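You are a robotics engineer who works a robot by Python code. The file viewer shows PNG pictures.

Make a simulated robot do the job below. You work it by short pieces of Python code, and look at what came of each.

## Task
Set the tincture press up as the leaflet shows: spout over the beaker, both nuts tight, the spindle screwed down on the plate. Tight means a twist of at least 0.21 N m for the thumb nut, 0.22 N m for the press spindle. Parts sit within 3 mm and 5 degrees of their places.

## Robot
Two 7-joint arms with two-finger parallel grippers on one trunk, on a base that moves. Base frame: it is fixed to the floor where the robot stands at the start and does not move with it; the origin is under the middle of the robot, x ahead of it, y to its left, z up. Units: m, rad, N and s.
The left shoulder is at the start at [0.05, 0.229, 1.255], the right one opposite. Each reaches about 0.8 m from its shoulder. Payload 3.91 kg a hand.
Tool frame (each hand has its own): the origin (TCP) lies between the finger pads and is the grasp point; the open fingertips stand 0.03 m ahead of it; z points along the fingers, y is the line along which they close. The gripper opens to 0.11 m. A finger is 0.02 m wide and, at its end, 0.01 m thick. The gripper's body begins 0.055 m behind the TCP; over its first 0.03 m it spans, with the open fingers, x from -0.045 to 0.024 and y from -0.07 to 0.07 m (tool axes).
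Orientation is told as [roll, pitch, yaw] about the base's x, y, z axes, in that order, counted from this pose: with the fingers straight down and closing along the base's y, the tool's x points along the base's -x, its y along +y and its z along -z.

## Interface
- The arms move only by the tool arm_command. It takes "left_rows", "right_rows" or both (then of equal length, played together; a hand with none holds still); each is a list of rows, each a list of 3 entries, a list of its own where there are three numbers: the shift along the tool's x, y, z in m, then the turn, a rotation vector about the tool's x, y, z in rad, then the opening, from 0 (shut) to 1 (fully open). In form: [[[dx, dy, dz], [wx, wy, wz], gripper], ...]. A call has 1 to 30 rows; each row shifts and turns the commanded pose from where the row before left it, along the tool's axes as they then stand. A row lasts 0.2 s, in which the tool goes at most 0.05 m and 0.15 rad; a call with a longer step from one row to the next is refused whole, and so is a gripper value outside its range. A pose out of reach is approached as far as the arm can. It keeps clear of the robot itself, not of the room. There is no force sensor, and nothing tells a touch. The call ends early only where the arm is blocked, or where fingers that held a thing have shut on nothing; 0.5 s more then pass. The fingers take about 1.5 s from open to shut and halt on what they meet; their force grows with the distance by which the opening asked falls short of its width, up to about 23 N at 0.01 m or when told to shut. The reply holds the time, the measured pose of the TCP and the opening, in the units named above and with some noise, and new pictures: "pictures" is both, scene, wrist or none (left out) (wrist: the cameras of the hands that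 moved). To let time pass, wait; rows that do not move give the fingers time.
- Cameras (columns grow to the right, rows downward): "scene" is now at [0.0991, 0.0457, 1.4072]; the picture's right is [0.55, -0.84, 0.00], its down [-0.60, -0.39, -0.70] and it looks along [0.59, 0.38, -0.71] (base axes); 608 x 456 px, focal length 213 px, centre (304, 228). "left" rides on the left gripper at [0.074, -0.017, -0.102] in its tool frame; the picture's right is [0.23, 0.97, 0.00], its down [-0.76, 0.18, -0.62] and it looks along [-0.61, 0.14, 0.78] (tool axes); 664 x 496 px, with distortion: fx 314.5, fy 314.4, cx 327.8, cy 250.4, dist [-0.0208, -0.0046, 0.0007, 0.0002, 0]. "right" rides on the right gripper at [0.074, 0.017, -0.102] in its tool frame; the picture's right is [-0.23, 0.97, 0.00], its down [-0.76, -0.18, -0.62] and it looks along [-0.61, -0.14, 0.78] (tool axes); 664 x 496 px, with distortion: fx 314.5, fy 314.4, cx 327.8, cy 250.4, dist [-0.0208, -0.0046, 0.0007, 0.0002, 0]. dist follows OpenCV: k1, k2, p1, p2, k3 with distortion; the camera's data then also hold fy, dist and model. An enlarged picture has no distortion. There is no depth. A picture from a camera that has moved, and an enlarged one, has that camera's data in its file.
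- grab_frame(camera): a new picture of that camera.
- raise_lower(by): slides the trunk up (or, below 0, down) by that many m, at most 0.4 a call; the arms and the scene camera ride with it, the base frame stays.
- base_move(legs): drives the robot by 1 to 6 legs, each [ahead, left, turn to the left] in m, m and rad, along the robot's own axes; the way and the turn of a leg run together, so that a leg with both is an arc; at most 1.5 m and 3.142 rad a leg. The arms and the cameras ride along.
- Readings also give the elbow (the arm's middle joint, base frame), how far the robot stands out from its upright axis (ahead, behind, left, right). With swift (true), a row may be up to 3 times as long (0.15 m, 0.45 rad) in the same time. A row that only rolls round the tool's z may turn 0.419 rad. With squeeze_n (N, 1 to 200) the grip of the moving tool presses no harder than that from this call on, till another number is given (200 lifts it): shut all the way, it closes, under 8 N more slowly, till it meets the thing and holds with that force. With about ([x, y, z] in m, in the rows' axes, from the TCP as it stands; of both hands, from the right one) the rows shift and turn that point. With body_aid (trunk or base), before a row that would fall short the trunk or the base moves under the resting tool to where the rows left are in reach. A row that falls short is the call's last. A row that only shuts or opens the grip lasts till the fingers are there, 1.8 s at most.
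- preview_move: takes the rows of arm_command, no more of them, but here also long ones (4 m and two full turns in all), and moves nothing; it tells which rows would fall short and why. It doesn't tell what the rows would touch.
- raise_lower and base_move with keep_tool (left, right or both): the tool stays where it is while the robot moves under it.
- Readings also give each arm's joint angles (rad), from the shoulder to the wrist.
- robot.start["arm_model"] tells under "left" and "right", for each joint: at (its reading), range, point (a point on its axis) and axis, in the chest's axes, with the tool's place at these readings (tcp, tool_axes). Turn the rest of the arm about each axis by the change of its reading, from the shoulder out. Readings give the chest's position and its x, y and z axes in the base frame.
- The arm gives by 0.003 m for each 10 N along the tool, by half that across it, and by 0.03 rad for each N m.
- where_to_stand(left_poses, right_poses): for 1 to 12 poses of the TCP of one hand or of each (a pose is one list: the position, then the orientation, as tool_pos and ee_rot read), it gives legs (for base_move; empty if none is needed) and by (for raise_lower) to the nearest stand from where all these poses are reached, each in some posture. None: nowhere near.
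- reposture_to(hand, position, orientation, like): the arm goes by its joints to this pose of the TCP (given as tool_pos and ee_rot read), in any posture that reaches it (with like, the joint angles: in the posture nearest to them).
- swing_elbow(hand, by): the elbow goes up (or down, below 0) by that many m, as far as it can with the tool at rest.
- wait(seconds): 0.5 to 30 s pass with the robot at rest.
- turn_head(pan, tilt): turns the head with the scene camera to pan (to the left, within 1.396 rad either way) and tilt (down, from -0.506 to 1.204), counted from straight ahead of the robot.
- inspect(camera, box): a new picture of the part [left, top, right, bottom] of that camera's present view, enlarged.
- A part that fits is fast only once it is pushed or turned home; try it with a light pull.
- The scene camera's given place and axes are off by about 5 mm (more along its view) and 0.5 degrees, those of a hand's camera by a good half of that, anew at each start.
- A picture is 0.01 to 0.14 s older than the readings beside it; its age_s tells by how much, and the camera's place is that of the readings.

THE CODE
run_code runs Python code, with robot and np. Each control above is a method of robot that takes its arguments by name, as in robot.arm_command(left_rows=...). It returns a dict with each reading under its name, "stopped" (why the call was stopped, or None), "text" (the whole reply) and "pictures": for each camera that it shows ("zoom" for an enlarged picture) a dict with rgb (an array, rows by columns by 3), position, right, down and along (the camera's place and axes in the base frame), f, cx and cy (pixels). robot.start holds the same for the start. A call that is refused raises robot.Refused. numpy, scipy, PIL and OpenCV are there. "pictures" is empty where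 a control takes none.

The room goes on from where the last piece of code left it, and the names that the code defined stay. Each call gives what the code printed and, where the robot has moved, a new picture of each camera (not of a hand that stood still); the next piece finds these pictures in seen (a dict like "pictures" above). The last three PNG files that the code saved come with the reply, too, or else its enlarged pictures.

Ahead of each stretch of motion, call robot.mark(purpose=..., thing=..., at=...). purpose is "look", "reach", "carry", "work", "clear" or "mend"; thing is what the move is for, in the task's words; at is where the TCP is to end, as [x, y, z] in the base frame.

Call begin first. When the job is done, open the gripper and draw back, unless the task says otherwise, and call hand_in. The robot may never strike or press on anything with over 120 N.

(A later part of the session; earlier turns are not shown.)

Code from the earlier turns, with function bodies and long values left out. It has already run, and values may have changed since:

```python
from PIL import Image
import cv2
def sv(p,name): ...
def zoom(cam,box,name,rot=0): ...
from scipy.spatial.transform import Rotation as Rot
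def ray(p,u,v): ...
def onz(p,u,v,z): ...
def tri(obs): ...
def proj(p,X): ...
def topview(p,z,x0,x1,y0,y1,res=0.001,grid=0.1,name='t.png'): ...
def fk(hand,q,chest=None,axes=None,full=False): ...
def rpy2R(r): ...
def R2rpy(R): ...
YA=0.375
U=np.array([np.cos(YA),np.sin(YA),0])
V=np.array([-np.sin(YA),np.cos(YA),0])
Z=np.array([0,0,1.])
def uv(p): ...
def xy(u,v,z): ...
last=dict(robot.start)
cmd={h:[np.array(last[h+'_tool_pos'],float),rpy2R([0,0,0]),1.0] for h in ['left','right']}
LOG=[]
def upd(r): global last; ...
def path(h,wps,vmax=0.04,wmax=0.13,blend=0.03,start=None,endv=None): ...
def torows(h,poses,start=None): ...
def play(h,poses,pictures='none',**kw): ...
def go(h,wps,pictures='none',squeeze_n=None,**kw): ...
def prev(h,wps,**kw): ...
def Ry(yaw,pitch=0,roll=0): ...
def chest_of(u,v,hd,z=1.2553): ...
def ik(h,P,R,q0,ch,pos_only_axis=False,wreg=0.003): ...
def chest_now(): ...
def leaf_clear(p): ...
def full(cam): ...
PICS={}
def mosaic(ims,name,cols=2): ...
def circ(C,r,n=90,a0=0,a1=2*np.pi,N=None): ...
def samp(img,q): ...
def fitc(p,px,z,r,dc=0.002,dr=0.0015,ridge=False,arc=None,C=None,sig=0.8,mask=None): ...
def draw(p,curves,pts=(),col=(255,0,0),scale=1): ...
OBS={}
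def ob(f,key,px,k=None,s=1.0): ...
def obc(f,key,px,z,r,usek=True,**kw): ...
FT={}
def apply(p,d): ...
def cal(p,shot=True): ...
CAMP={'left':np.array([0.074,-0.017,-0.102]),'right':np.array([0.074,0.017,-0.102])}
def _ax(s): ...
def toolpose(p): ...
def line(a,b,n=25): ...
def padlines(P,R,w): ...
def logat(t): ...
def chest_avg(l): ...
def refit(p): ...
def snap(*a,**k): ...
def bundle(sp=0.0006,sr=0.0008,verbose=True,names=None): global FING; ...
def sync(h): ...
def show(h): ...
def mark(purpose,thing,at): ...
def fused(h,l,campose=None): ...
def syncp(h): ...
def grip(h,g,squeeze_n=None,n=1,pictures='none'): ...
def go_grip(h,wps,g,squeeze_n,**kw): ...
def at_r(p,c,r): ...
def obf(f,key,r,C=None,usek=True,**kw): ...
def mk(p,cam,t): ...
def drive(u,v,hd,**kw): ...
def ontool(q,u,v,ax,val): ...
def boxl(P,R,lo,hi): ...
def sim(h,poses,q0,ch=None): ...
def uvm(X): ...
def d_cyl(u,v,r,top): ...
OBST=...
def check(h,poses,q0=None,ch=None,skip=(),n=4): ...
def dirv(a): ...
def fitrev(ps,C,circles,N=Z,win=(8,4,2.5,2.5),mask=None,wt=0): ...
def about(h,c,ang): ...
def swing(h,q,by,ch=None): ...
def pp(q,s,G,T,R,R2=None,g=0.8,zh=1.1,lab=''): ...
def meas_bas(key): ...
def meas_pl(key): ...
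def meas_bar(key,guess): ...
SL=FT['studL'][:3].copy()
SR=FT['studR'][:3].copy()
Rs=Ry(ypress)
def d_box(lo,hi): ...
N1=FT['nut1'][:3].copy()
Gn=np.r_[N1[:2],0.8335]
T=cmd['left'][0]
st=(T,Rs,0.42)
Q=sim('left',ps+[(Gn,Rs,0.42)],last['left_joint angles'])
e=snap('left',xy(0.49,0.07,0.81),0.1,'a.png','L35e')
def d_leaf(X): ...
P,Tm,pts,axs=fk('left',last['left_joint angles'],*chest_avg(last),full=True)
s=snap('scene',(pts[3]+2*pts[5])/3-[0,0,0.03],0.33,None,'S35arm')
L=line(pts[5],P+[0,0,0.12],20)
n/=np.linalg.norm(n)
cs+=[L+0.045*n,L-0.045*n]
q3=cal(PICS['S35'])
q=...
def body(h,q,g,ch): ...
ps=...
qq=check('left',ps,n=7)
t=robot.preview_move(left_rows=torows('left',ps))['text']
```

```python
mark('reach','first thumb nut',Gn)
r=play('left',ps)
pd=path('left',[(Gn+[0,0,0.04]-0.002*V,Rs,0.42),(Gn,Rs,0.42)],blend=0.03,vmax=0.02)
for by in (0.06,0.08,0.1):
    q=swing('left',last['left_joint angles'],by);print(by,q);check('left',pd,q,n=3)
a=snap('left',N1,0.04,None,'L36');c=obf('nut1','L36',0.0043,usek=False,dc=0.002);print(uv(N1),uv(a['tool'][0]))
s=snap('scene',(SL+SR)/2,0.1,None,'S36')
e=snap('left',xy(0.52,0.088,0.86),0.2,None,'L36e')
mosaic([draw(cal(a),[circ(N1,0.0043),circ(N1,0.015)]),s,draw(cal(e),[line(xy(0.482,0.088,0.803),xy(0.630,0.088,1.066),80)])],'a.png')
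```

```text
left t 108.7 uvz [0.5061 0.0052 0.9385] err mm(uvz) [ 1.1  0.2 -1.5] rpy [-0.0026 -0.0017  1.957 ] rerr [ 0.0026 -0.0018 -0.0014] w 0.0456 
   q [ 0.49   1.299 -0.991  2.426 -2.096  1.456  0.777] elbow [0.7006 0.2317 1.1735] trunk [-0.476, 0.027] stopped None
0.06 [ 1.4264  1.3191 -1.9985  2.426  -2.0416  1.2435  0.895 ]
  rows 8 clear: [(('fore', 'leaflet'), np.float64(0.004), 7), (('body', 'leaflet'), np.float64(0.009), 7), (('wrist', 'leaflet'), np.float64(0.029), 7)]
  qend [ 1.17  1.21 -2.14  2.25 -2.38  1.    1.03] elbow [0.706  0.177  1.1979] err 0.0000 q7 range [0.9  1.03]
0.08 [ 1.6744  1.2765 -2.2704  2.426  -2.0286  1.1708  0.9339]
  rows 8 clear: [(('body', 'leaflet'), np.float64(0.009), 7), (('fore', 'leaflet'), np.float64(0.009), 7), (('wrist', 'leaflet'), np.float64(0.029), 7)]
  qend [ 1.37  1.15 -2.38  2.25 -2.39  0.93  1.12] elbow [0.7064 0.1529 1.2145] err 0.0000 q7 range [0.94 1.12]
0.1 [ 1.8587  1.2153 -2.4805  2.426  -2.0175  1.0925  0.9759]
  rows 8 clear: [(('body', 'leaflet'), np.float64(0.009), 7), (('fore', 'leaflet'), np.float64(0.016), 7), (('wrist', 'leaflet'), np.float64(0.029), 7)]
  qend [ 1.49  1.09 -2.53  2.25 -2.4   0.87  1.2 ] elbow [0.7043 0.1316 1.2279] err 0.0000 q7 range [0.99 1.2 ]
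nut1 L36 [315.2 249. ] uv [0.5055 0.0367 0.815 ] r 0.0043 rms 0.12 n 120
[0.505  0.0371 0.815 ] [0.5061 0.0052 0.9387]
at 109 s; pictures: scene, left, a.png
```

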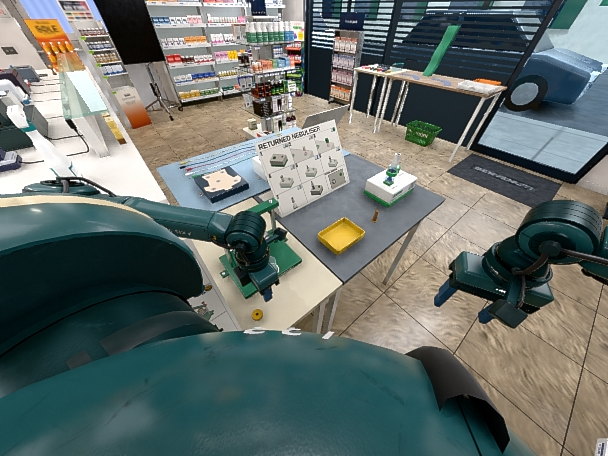

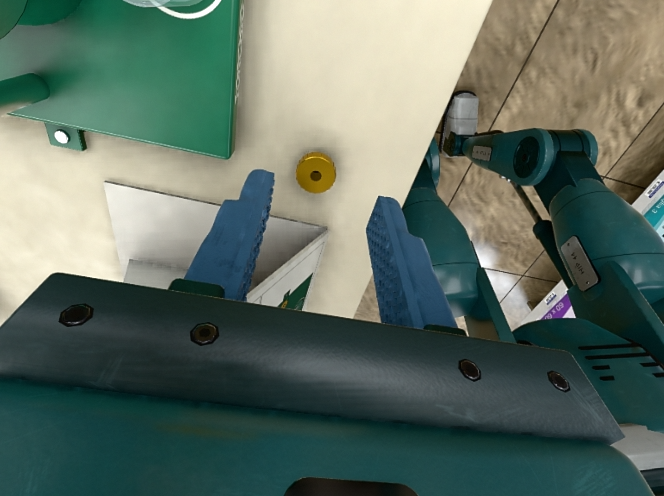

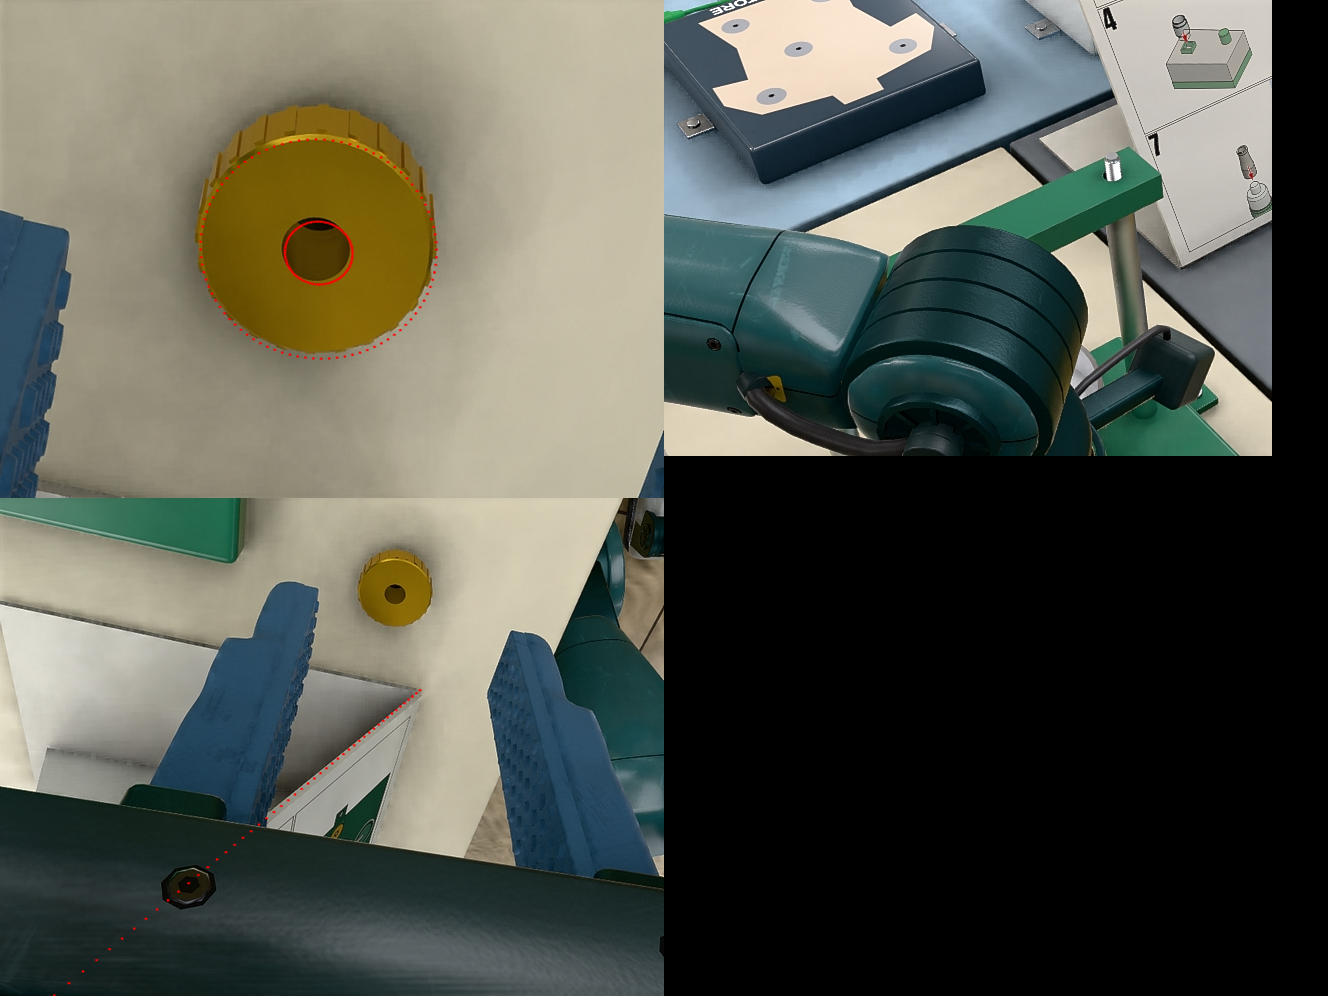

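```python
off=cmd['left'][0]-a['tool'][0];Gn=np.r_[c['C'][:2],0.8340]
r=upd(robot.swing_elbow(hand='left',by=0.105));show('left')
pd=path('left',[(Gn+off+[0,0,0.05]-0.002*V,Rs,0.42),(Gn+off+[0,0,0.022],Rs,0.42)],blend=0.03,vmax=0.02)
check('left',pd+[(Gn,Rs,0.42)])
if last['left_elbow'][2]>1.26:
    r=play('left',pd);check('left',[(Gn,Rs,0.42)])
    a=snap('left',N1,0.04,None,'L37');c=obf('nut1','L37',0.0043,usek=False,dc=0.002);print(uv(a['tool'][0]))
    P,Tm,pts,axs=fk('left',last['left_joint angles'],*chest_avg(last),full=True)
    s=snap('scene',xy(0.58,0.07,1.06),0.2,None,'S37arm');q=cal(s)
    L=line(pts[4],pts[5],40);n=np.cross(pts[5]-pts[4],pts[5]-q['position']);n/=np.linalg.norm(n)
    mosaic([draw(q,[L+0.038*n,L-0.038*n],[xy(0.63,0.088,1.066)]),a],'a.png')
```

```text
left t 111.1 uvz [0.5053 0.0042 0.9392] err mm(uvz) [ 0.3 -0.8 -0.8] rpy [-0.0021 -0.0001  1.9565] rerr [ 0.0009 -0.002  -0.0019] w 0.0456 
   q [ 1.866  1.211 -2.484  2.426 -2.014  1.089  0.977] elbow [0.7112 0.1651 1.2756] trunk [-0.476, 0.027] stopped None
  rows 8 clear: [(('body', 'leaflet'), np.float64(0.009), 7), (('fore', 'leaflet'), np.float64(0.017), 7), (('wrist', 'leaflet'), np.float64(0.029), 7), (('fing', 'leaflet'), np.float64(0.04), 6)]
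  qend [ 1.5   1.09 -2.54  2.25 -2.4   0.87  1.2 ] elbow [0.7043 0.1311 1.2289] err 0.0000 q7 range [0.99 1.2 ]
left t 113.0 uvz [0.5042 0.0369 0.8573] err mm(uvz) [-0.2  0.4  0.1] rpy [-0.0007 -0.0012  1.9565] rerr [ 0.0014 -0.0002 -0.0019] w 0.0456 
   q [ 1.311  1.241 -2.229  2.318 -2.337  1.028  1.03 ] elbow [0.7093 0.1774 1.2157] trunk [-0.476, 0.027] stopped None
  rows 1 clear: [(('fore', 'leaflet'), np.float64(0.006), 0), (('body', 'leaflet'), np.float64(0.009), 0), (('wrist', 'leaflet'), np.float64(0.029), 0), (('fing', 'leaflet'), np.float64(0.04), 0)]
  qend [ 1.26  1.19 -2.24  2.25 -2.38  0.97  1.06] elbow [0.7066 0.168  1.2049] err 0.0000 q7 range [1.06 1.06]
nut1 L37 [315.  276.4] uv [0.505  0.0374 0.815 ] r 0.0044 rms 0.13 n 120
[0.504  0.0373 0.8574]
at 113 s; pictures: scene, left, a.png
```

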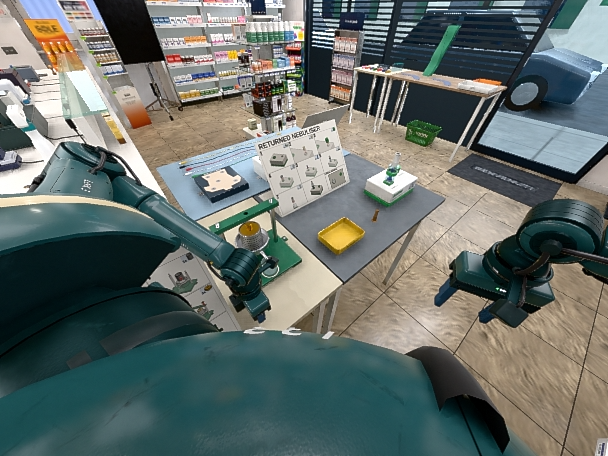

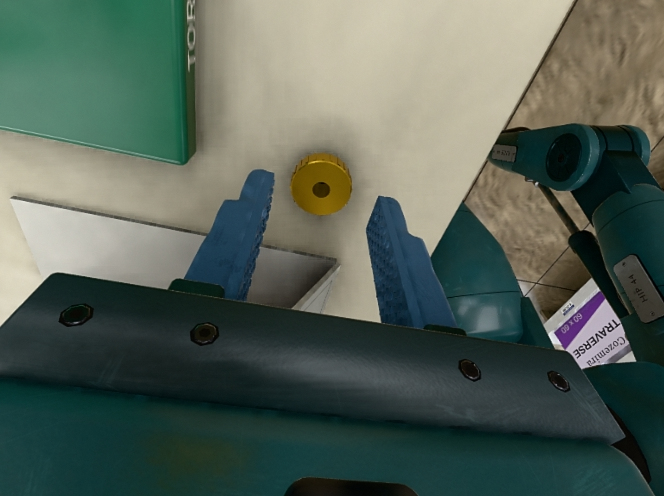

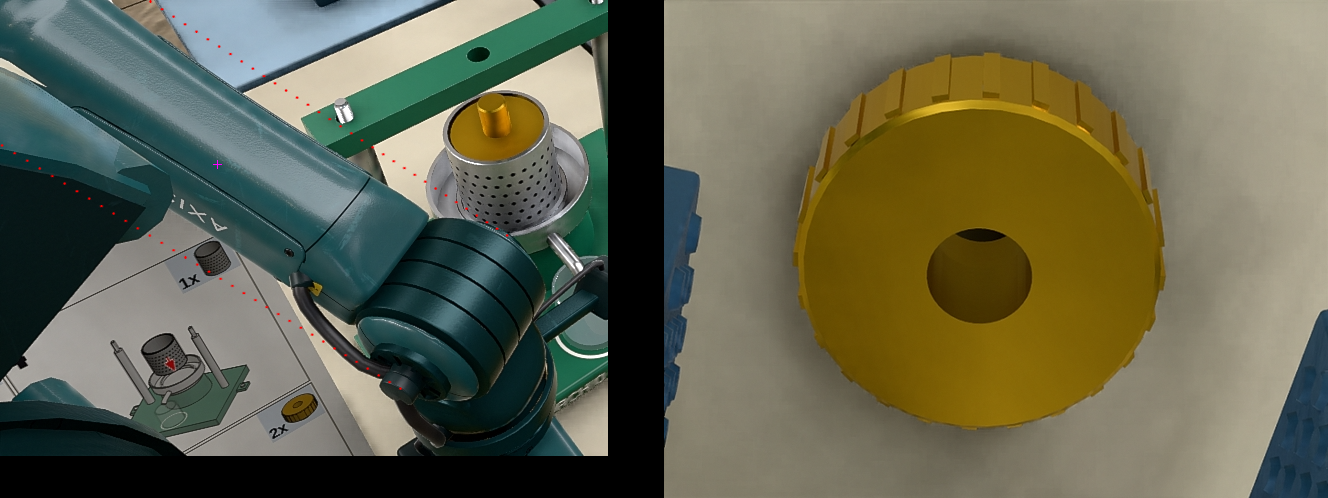

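```python
G=cmd['left'][0]+np.r_[c['C'][:2],0.835]-a['tool'][0]
mark('reach','first thumb nut',G)
ps=path('left',[(G,Rs,0.4)],vmax=0.015)
r=play('left',ps+[ps[-1],(G,Rs,0),(G,Rs,0)]);check('left',[(G,Rs,0.3)])
def meas_nut(key,g):
    P,R=fused('left',last);a=snap('left',P+R@g,0.04,None,key);q=cal(a);P,R=a['tool']
    c=fitc(q,None,0,0.0044,C=P+R@g,dc=0.002,dr=0.0004);t=R.T@(c['C']-P);print('nut hole',uv(c['C']),'tool',t,'r %.5f rms %.2f'%(c['r'],c['rms']))
    return t,q,c
P,R=fused('left',last)
hn,q,c=meas_nut('L38',R.T@(N1-P))
Image.fromarray(draw(q,[circ(c['C'],c['r']),circ(c['C']-[0,0,0.012],0.0044),circ(c['C']-[0,0,0.011],0.015)])).save('a.png')
```

```text
left t 114.7 uvz [0.5046 0.0365 0.8357] err mm(uvz) [-0.9 -0.2  0.8] rpy [-0.0011  0.      1.9554] rerr [ 0.0004 -0.001  -0.003 ] w 0.0287 
   q [ 1.175  1.216 -2.138  2.255 -2.379  1.005  1.026] elbow [0.7058 0.176  1.1998] trunk [-0.476, 0.027] stopped None
  rows 1 clear: [(('fore', 'leaflet'), np.float64(0.005), 0), (('body', 'leaflet'), np.float64(0.01), 0), (('wrist', 'leaflet'), np.float64(0.029), 0), (('fing', 'leaflet'), np.float64(0.04), 0)]
  qend [ 1.17  1.22 -2.14  2.25 -2.38  1.    1.03] elbow [0.7062 0.1778 1.1987] err 0.0000 q7 range [1.03 1.03]
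nut hole [0.505  0.0368 0.8152] tool [-0.0003 -0.0001  0.0207] r 0.00436 rms 0.13
at 115 s; pictures: scene, left, a.png
```

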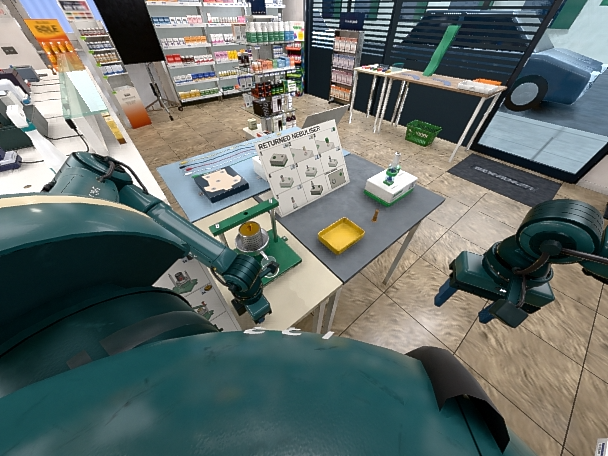

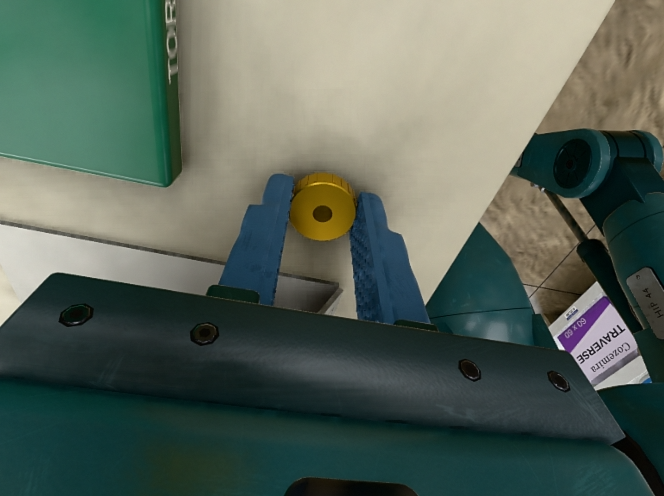

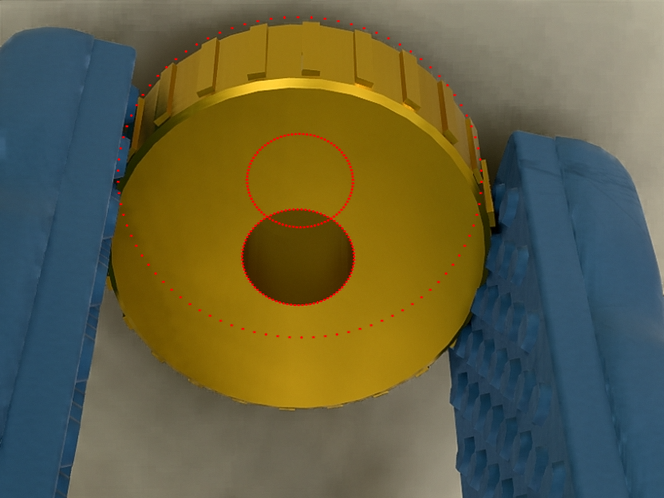

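```python
G0=cmd['left'][0];yN=4.3
Tn=SR+[0,0,0.033+0.04]
ps=path('left',[(G0+[0,0,0.045],Rs,0),(xy(0.505,-0.005,0.95),Rs,0),(xy(0.525,-0.07,1.04),Ry(YA+2.0),0),(xy(0.61,-0.13,1.11),Ry(YA+3.1),0),(Tn+[0,0,0.02],Ry(YA+yN-0.1),0),(Tn,Ry(YA+yN),0)],blend=[0.02,0.04,0.05,0.05,0.015],vmax=0.035,wmax=0.145);check('left',ps,n=6)
t=robot.preview_move(left_rows=torows('left',ps))['text'];print(t)
```

```text
rows 25 clear: [(('fore', 'leaflet'), np.float64(0.012), 0), (('body', 'leaflet'), np.float64(0.015), 0), (('wrist', 'leaflet'), np.float64(0.035), 0), (('fing', 'leaflet'), np.float64(0.04), 0), (('fing', 'postR'), np.float64(0.042), 24), (('fing', 'bar'), np.float64(0.055), 24)]
  qend [ 1.75  1.17 -1.75  1.59 -1.5   1.56  2.83] elbow [0.7077 0.1478 1.2782] err 0.0000 q7 range [0.91 2.83]
every row is in reach
at 115 s; pictures: scene
```

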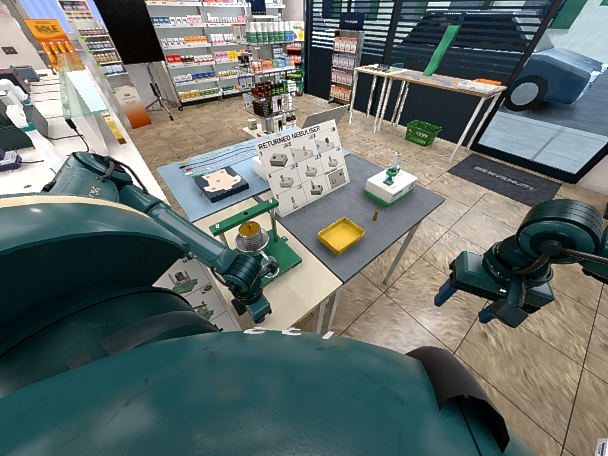

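```python
yN=4.2
ps=path('left',[(G0+[0,0,0.045]-0.004*V,Rs,0),(xy(0.505,-0.005,0.95),Rs,0),(xy(0.525,-0.07,1.04),Ry(YA+2.0),0),(xy(0.61,-0.13,1.11),Ry(YA+3.1),0),(Tn+[0,0,0.02],Ry(YA+yN-0.1),0),(Tn,Ry(YA+yN),0)],blend=[0.02,0.04,0.05,0.05,0.015],vmax=0.035,wmax=0.145)
mark('carry','first thumb nut',SR+[0,0,0.033])
r=play('left',ps)
hn,q,c=meas_nut('L39',hn)
b=snap('left',SR,0.06,None,'L39s');cs=obf('studR','L39s',0.003,usek=False,dc=0.0015,dr=0.0002);print(uv(SR),uv(b['tool'][0]))
mosaic([draw(q,[circ(c['C'],c['r'])]),draw(cal(b),[circ(cs['C'],0.003),circ(cs['C']-[0,0,0.013],0.004)])],'a.png')
```

```text
left t 120.0 uvz [ 0.6963 -0.1534  1.086 ] err mm(uvz) [ 0.  -0.6  0.5] rpy [ 0.0001  0.0019 -1.7108] rerr [ 0.0018 -0.0003 -0.0026] w 0.0287 
   q [ 1.738  1.166 -1.73   1.588 -1.506  1.566  2.731] elbow [0.7075 0.1461 1.2753] trunk [-0.476, 0.027] stopped None
nut hole [ 0.6961 -0.1536  1.0653] tool [-0.0003 -0.0001  0.0207] r 0.00435 rms 0.13
studR L39s [312.2 261.4] uv [ 0.6957 -0.1537  1.0126] r 0.0030 rms 0.13 n 120
[ 0.6963 -0.1528  1.0126] [ 0.6962 -0.1535  1.086 ]
at 120 s; pictures: scene, left, a.png
```

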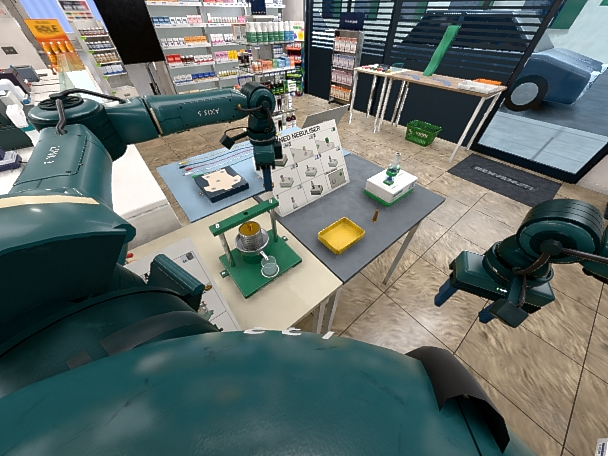

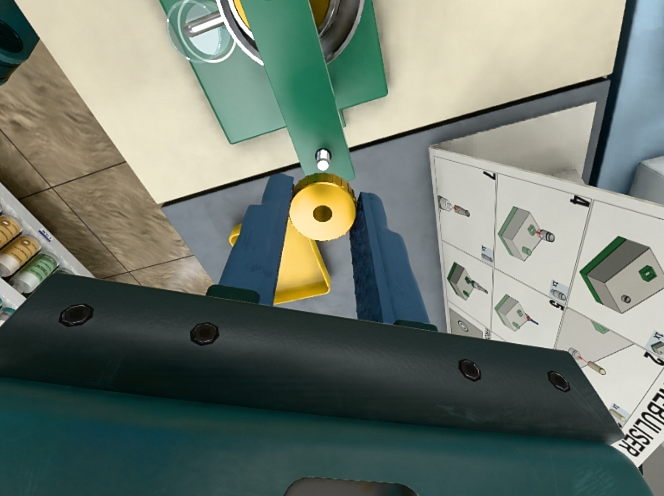

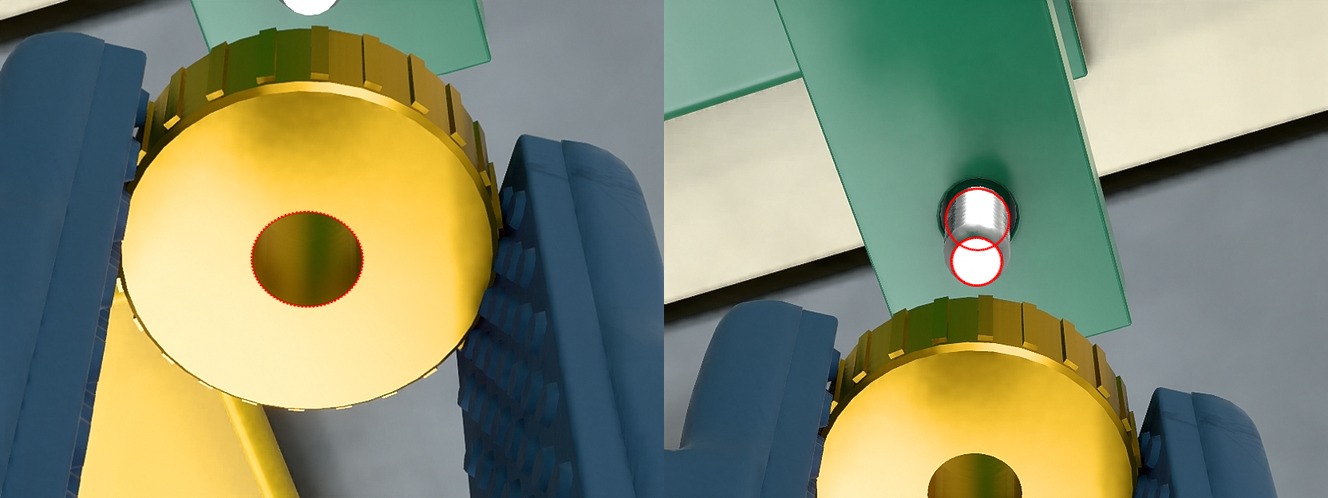

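```python
off=cmd['left'][0]-b['tool'][0]
T=cmd['left'][0]+np.r_[(cs['C']-c['C'])[:2],0];T[2]=1.0438+off[2]
mark('carry','first thumb nut',T)
r=go('left',[(T+[0,0,0.02],None,0),(T,None,0)],vmax=0.012,endv=5,blend=0.005)
hn2,q,c=meas_nut('L40',hn)
def sview(P,key=None,size=0.05): 
    s=snap('scene',P,size,None,key);return draw(cal(s),[],scale=2)[228:684,304:912]
mosaic([q,sview(SR)],'a.png')
```

```text
left t 121.9 uvz [ 0.6961 -0.1533  1.0435] err mm(uvz) [ 0.2 -0.6  0.1] rpy [-0.0004  0.0036 -1.7111] rerr [ 0.0036 -0.0001 -0.0029] w 0.0287 
   q [ 1.655  1.161 -1.752  1.585 -1.539  1.47   2.733] elbow [0.7103 0.1434 1.2623] trunk [-0.476, 0.027] stopped None
nut hole [ 0.6959 -0.1537  1.0227] tool [-0.0003 -0.0001  0.0207] r 0.00434 rms 0.13
at 122 s; pictures: scene, left, a.png
```

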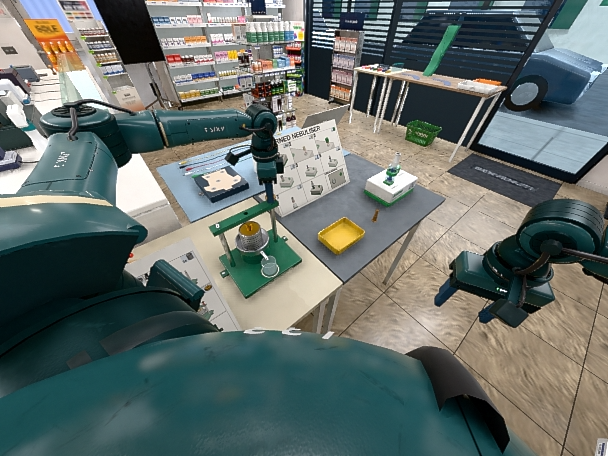

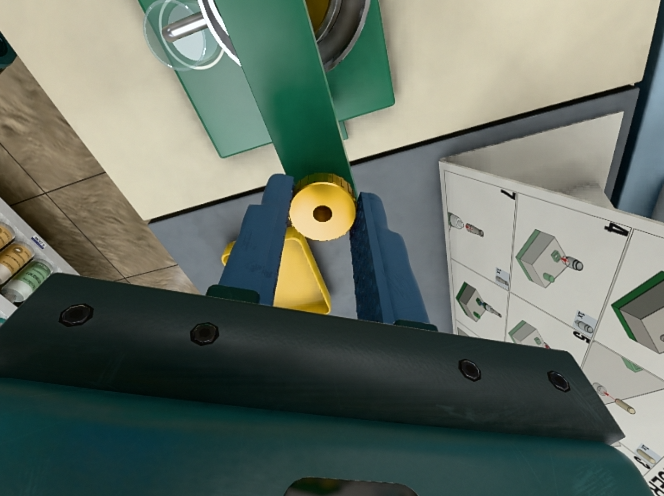

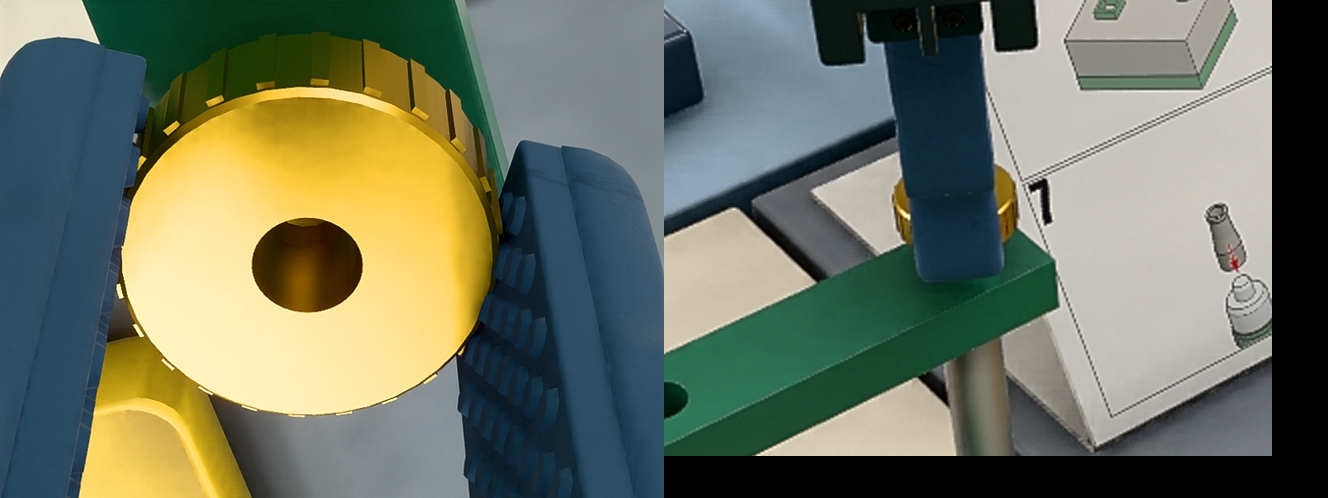

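```python
T=cmd['left'][0]-[0,0,0.0035]
mark('work','first thumb nut',T)
r=go('left',[(T,None,0)],vmax=0.004)
hn2,q,c=meas_nut('L41',hn)
mosaic([draw(q,[circ(np.r_[c['C'][:2],SR[2]],0.003)]),sview(SR)],'a.png')
```

```text
left t 122.8 uvz [ 0.6958 -0.1533  1.0408] err mm(uvz) [-0.1 -0.5  0.9] rpy [-0.0005  0.0018 -1.7117] rerr [ 0.0019  0.0003 -0.0035] w 0.0286 
   q [ 1.649  1.162 -1.754  1.587 -1.541  1.461  2.733] elbow [0.7085 0.1451 1.2638] trunk [-0.476, 0.027] stopped None
nut hole [ 0.6959 -0.1531  1.02  ] tool [ 0.0001 -0.0001  0.0207] r 0.00435 rms 0.20
at 123 s; pictures: scene, left, a.png
```

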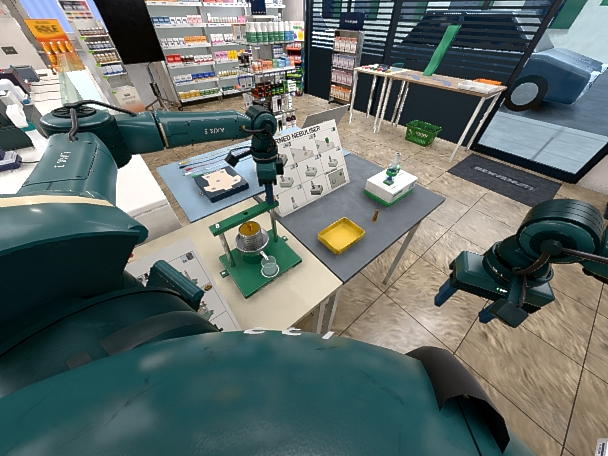

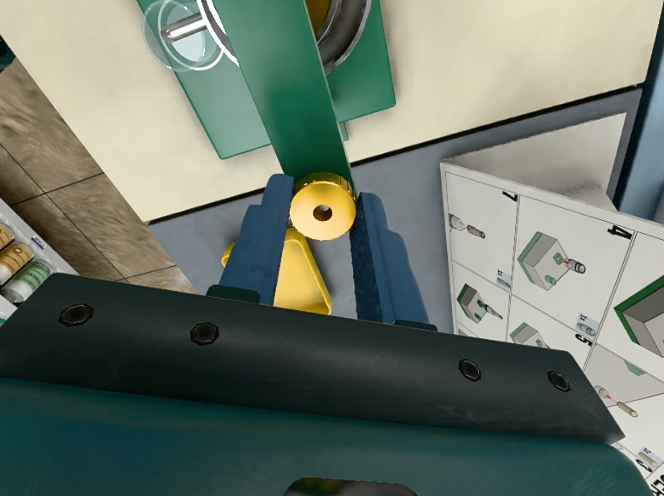

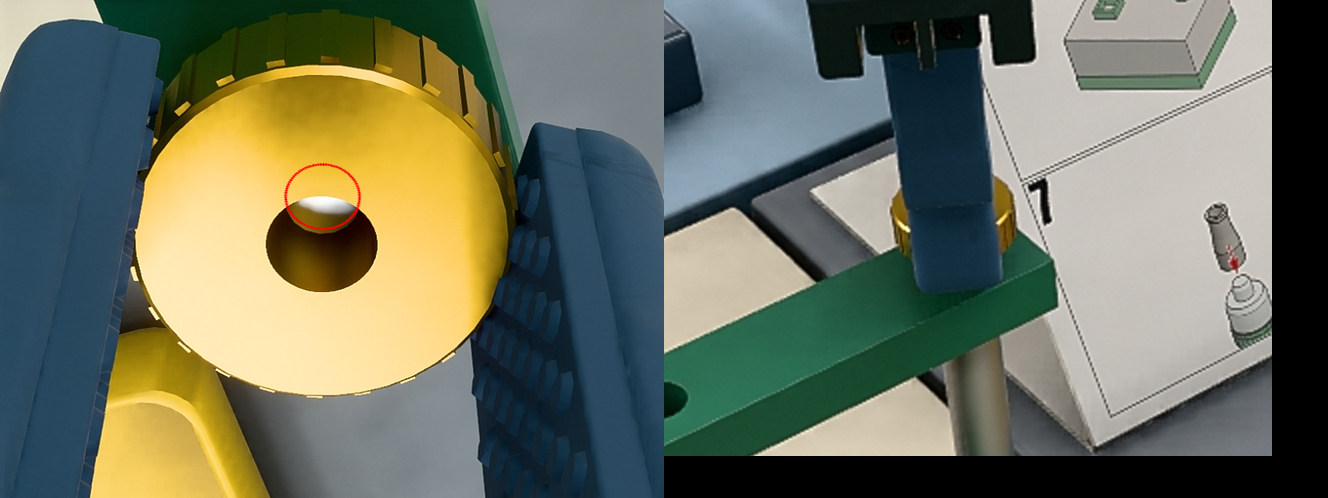

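```python
def roll_poses(h,ang,dz,g,step=0.4,start=None,ease=2.0):
    P,R,_=start or cmd[h];n=1
    while True:
        w=np.minimum(1,np.minimum((np.arange(n)+1)/ease,(n-np.arange(n))/ease))
        if w.sum()*step>=abs(ang): break
        n+=1
    return [(P+R[:,2]*dz*s,R@Rot.from_rotvec([0,0,ang*s]).as_matrix(),g) for s in np.cumsum(w)/w.sum()]
def stud_depth(q,c):
    img=cv2.GaussianBlur(np.asarray(q['rgb']).astype(np.float32),(0,0),0.8)
    d=c['C']-q['position'];az=np.arctan2(d@V,d@U);S=[];ds=np.arange(-0.002,0.0095,0.00005)
    for dz in ds:
        C=c['C']-[0,0,dz];f=lambda r:samp(img,proj(q,circ(C,r,30,az-0.6,az+0.6))[None]).sum(-1)
        S.append((f(0.0029)-f(0.0031)).mean())
    return ds[int(np.argmax(S))],ds[int(np.argmin(S))],round(float(max(S))),round(float(min(S)))
print(stud_depth(q,c))
mark('work','first thumb nut',cmd['left'][0]-[0,0,0.002])
try:
    r=play('left',roll_poses('left',5.45,0.002,0))
    hn2,q,c=meas_nut('L42',hn2);print(stud_depth(q,c))
    mosaic([draw(q,[circ(np.r_[c['C'][:2],SR[2]],0.003)]),sview(SR)],'a.png')
except robot.Refused as e: print('refused',e)
```

```text
(np.float64(0.0066999999999999855), np.float64(-0.002), 116, -222)
left t 126.4 uvz [ 0.6961 -0.1538  1.039 ] err mm(uvz) [ 0.1 -1.   1.1] rpy [ 0.0009  0.0052 -0.8757] rerr [ 0.0045  0.0026 -0.0007] w 0.0283 
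   q [ 1.618  1.162 -1.719  1.583 -1.552  1.47  -2.716] elbow [0.7082 0.1448 1.2593] trunk [-0.476, 0.027] stopped None
nut hole [ 0.6958 -0.1533  1.0185] tool [ 0.0003 -0.0001  0.0207] r 0.00435 rms 0.16
(np.float64(0.005649999999999987), np.float64(-0.002), 106, -90)
at 126 s; pictures: scene, left, a.png
```

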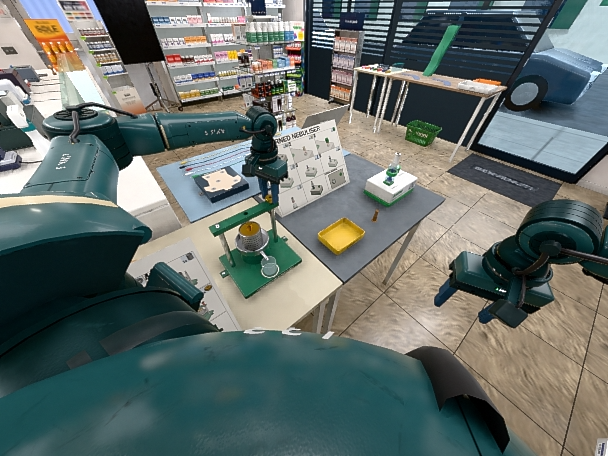

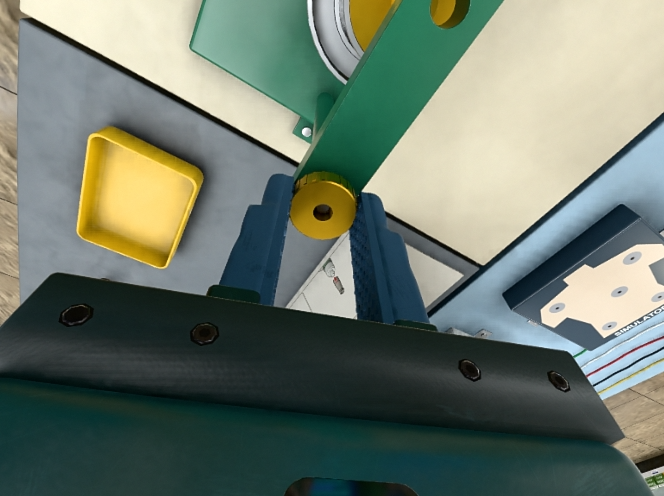

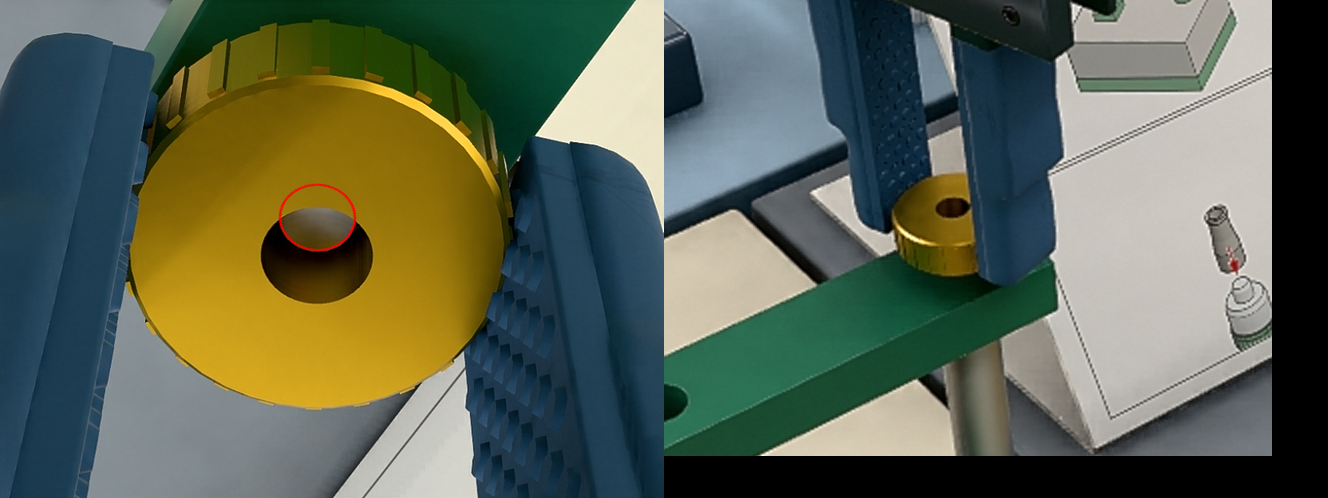

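```python
PITCH=0.00125
def stroke(ang,lift=0,gopen=0.35,pitch=PITCH,qtop=2.82,fwd=None,shift=None):
    back=qtop-last['left_joint angles'][6] if fwd is None else fwd
    P,R,_=cmd['left'];st=(P,R,gopen)
    ps=[st]+roll_poses('left',-back,-lift,gopen,start=st,step=0.415)
    if shift is not None: ps=[(p[0]+shift*i/(len(ps)-1),p[1],p[2]) for i,p in enumerate(ps)]
    e=ps[-1];ps+=[e,(e[0],e[1],0)]
    r=play('left',ps)
    if r['stopped']: return r
    return play('left',roll_poses('left',ang,pitch*ang/2/np.pi,0,step=0.415))
import io,contextlib
dep=0.00565;ims=[]
for i in range(5):
    with contextlib.redirect_stdout(io.StringIO()) as buf: r=stroke(5.64,lift=0.0012 if i==0 else 0)
    if r['stopped']: print(buf.getvalue());break
    show('left');hn2,q,c=meas_nut('L43',np.array([0.0002,-0.0001,0.021]));d=stud_depth(q,c);print(d,'advance',dep-d[0]);ims.append(q)
    adv=dep-d[0];dep=d[0]
    if not 0.0008<adv<0.0015: break
mosaic(ims[-3:]+[sview(SR)],'a.png')
```

```text
left t 134.5 uvz [ 0.6966 -0.154   1.0385] err mm(uvz) [ 0.6 -1.2  0.5] rpy [-0.0018  0.0016 -0.9798] rerr [ 0.0003  0.0024 -0.0008] w 0.0288 
   q [ 1.625  1.162 -1.731  1.581 -1.548  1.461 -2.822] elbow [0.7085 0.1482 1.2686] trunk [-0.476, 0.027] stopped None
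nut hole [ 0.6961 -0.1528  1.0174] tool [ 0.0012 -0.0002  0.021 ] r 0.00433 rms 0.13
(np.float64(0.004499999999999988), np.float64(-0.002), 109, -108) advance 0.0011500000000000113
left t 142.3 uvz [ 0.6963 -0.1533  1.0382] err mm(uvz) [ 0.3 -0.5  1.3] rpy [-0.0001  0.0014 -0.9735] rerr [0.0011 0.0008 0.0035] w 0.0293 
   q [ 1.623  1.164 -1.728  1.585 -1.55   1.463 -2.813] elbow [0.7093 0.1437 1.2621] trunk [-0.476, 0.027] stopped None
nut hole [ 0.6961 -0.1527  1.017 ] tool [ 0.0004 -0.0001  0.021 ] r 0.00434 rms 0.14
(np.float64(0.0033999999999999907), np.float64(-0.002), 179, -133) advance 0.0010999999999999977
left t 150.1 uvz [ 0.6962 -0.1534  1.0371] err mm(uvz) [ 0.3 -0.6  1.4] rpy [ 0.0015 -0.0015 -0.9758] rerr [-0.0004 -0.0021  0.0082] w 0.0293 
   q [ 1.634  1.164 -1.745  1.588 -1.55   1.454 -2.813] elbow [0.7069 0.1462 1.2591] trunk [-0.476, 0.027] stopped None
nut hole [ 0.6961 -0.1531  1.0161] tool [ 0.0003 -0.      0.021 ] r 0.00436 rms 0.13
(np.float64(0.002899999999999991), np.float64(-0.002), 236, -140) advance 0.0004999999999999996
at 150 s; pictures: scene, left, a.png
```

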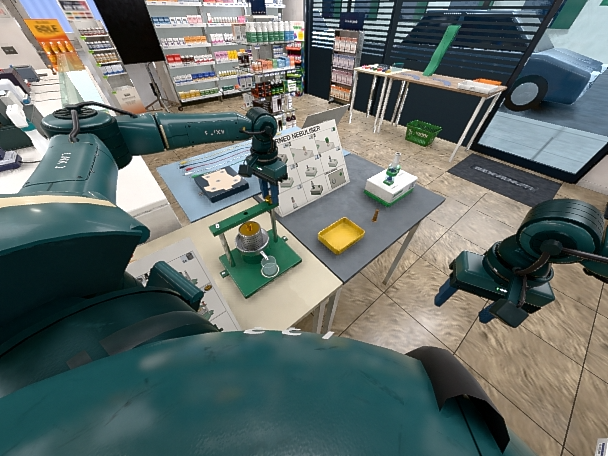

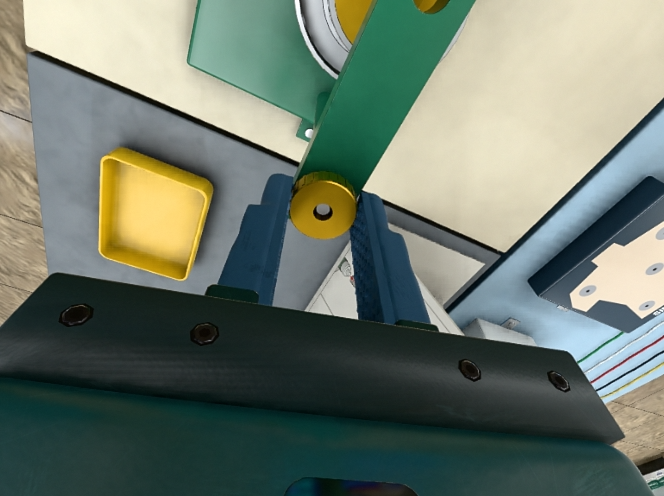

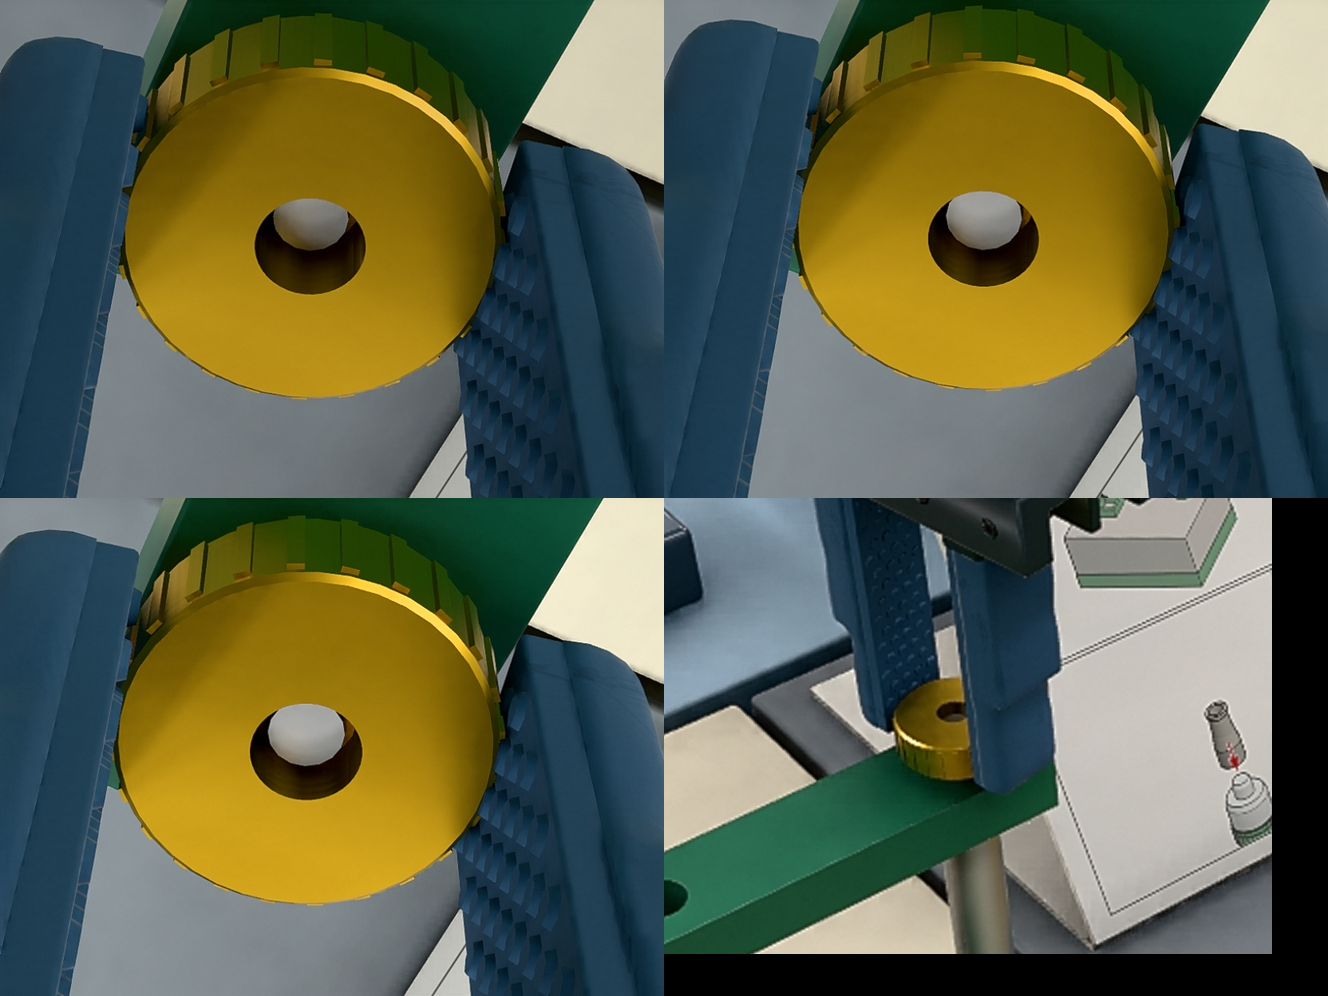

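```python
BC=np.r_[((SL+SR)/2)[:2],1.0]
a=snap('left',BC,0.03,None,'L43c');s=snap('scene',(BC+SR)/2,0.05,None,'S43')
for k in ['L43c','S43','S35','S37arm','L351']: obf('barC2',k,0.0069,C=BC,dc=0.0015,dr=0.0004,usek=False,sig=1.2)
x=tri([(cal(PICS[k]),*OBS[('barC2',k)][0]) for k in ['L43c','S43','L351']]);print('bar top',uv(x[0]),x[1])
# depth of the holes when the parts lay on the table
def hole_depth(q,C,r,rng=np.arange(0.008,0.02,0.0001)):
    img=cv2.GaussianBlur(np.asarray(q['rgb']).astype(np.float32),(0,0),0.8)
    C=fitc(q,None,0,r,C=C,dc=0.001,dr=0.0002)['C']
    d=C-q['position'];az=np.arctan2(d@V,d@U);S=[]
    for dz in rng:
        f=lambda r:samp(img,proj(q,circ(C-[0,0,dz],r,30,az-0.5,az+0.5))[None]).sum(-1)
        S.append(abs((f(r-0.0001)-f(r+0.0001)).mean()))
    return rng[int(np.argmax(S))]
print('nut',[hole_depth(cal(PICS[k]),FT[f][:3],0.00435) for k,f in [('L36','nut1'),('L37','nut1'),('R4c','nut1')]])
print('bar',hole_depth(cal(PICS['L31barC']),FT['barC'][:3],0.0068),hole_depth(cal(PICS['L331']),xy(0.6949,-0.0676,1.0319),0.0068))
qs=cal(s);Cn=np.r_[SR[:2],1.0155]
mosaic([draw(qs,[circ(Cn,0.0044,30),circ(Cn-[0,0,0.011],0.015,40),circ(np.r_[SR[:2],x[0][2]],0.015,40)],scale=4)[600:1200,1300:2000],draw(qs,[],scale=4)[600:1200,1300:2000]],'a.png')
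for l in LOG[-7:]: print(l['t'],l['left_joint angles'],l['left_ee_rot'],l['left_gripper_width'])
```

```text
barC2 L43c [338.4 -61.6] uv [ 0.6954 -0.067   1.    ] r 0.0070 rms 0.48 n 38
barC2 S43 [221. 266.] uv [ 0.6972 -0.0672  1.    ] r 0.0066 rms 0.22 n 120
barC2 S35 [299.  244.2] uv [ 0.6973 -0.0673  1.    ] r 0.0067 rms 0.16 n 120
barC2 S37arm [478.   54.1] uv [ 0.6973 -0.0672  1.    ] r 0.0066 rms 0.15 n 120
barC2 L351 [300.7 265.8] uv [ 0.6953 -0.0672  1.    ] r 0.0069 rms 0.76 n 112
bar top [ 0.6955 -0.0671  1.0007] [0.0003 0.0007 0.0005]
nut [np.float64(0.014999999999999958), np.float64(0.014999999999999958), np.float64(0.015099999999999957)]
bar 0.015399999999999955 0.015799999999999953
126.4 [1.618, 1.162, -1.719, 1.583, -1.552, 1.47, -2.716] [0.001, 0.006, -0.875] 0.0283
131.1 [1.641, 1.161, -1.747, 1.583, -1.541, 1.459, 2.824] [-0.002, 0.001, -1.617] 0.0288
134.5 [1.625, 1.162, -1.731, 1.581, -1.548, 1.461, -2.822] [-0.002, 0.002, -0.98] 0.0288
138.9 [1.637, 1.164, -1.749, 1.587, -1.545, 1.452, 2.824] [-0.002, -0.001, -1.619] 0.0294
142.3 [1.623, 1.164, -1.728, 1.585, -1.55, 1.463, -2.813] [0.001, 0.001, -0.974] 0.0293
146.6 [1.632, 1.162, -1.749, 1.585, -1.548, 1.45, 2.822] [-0.003, 0.002, -1.623] 0.0289
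150.1 [1.634, 1.164, -1.745, 1.588, -1.55, 1.454, -2.813] [0.001, -0.002, -0.976] 0.0293
at 150 s; pictures: a.png
```

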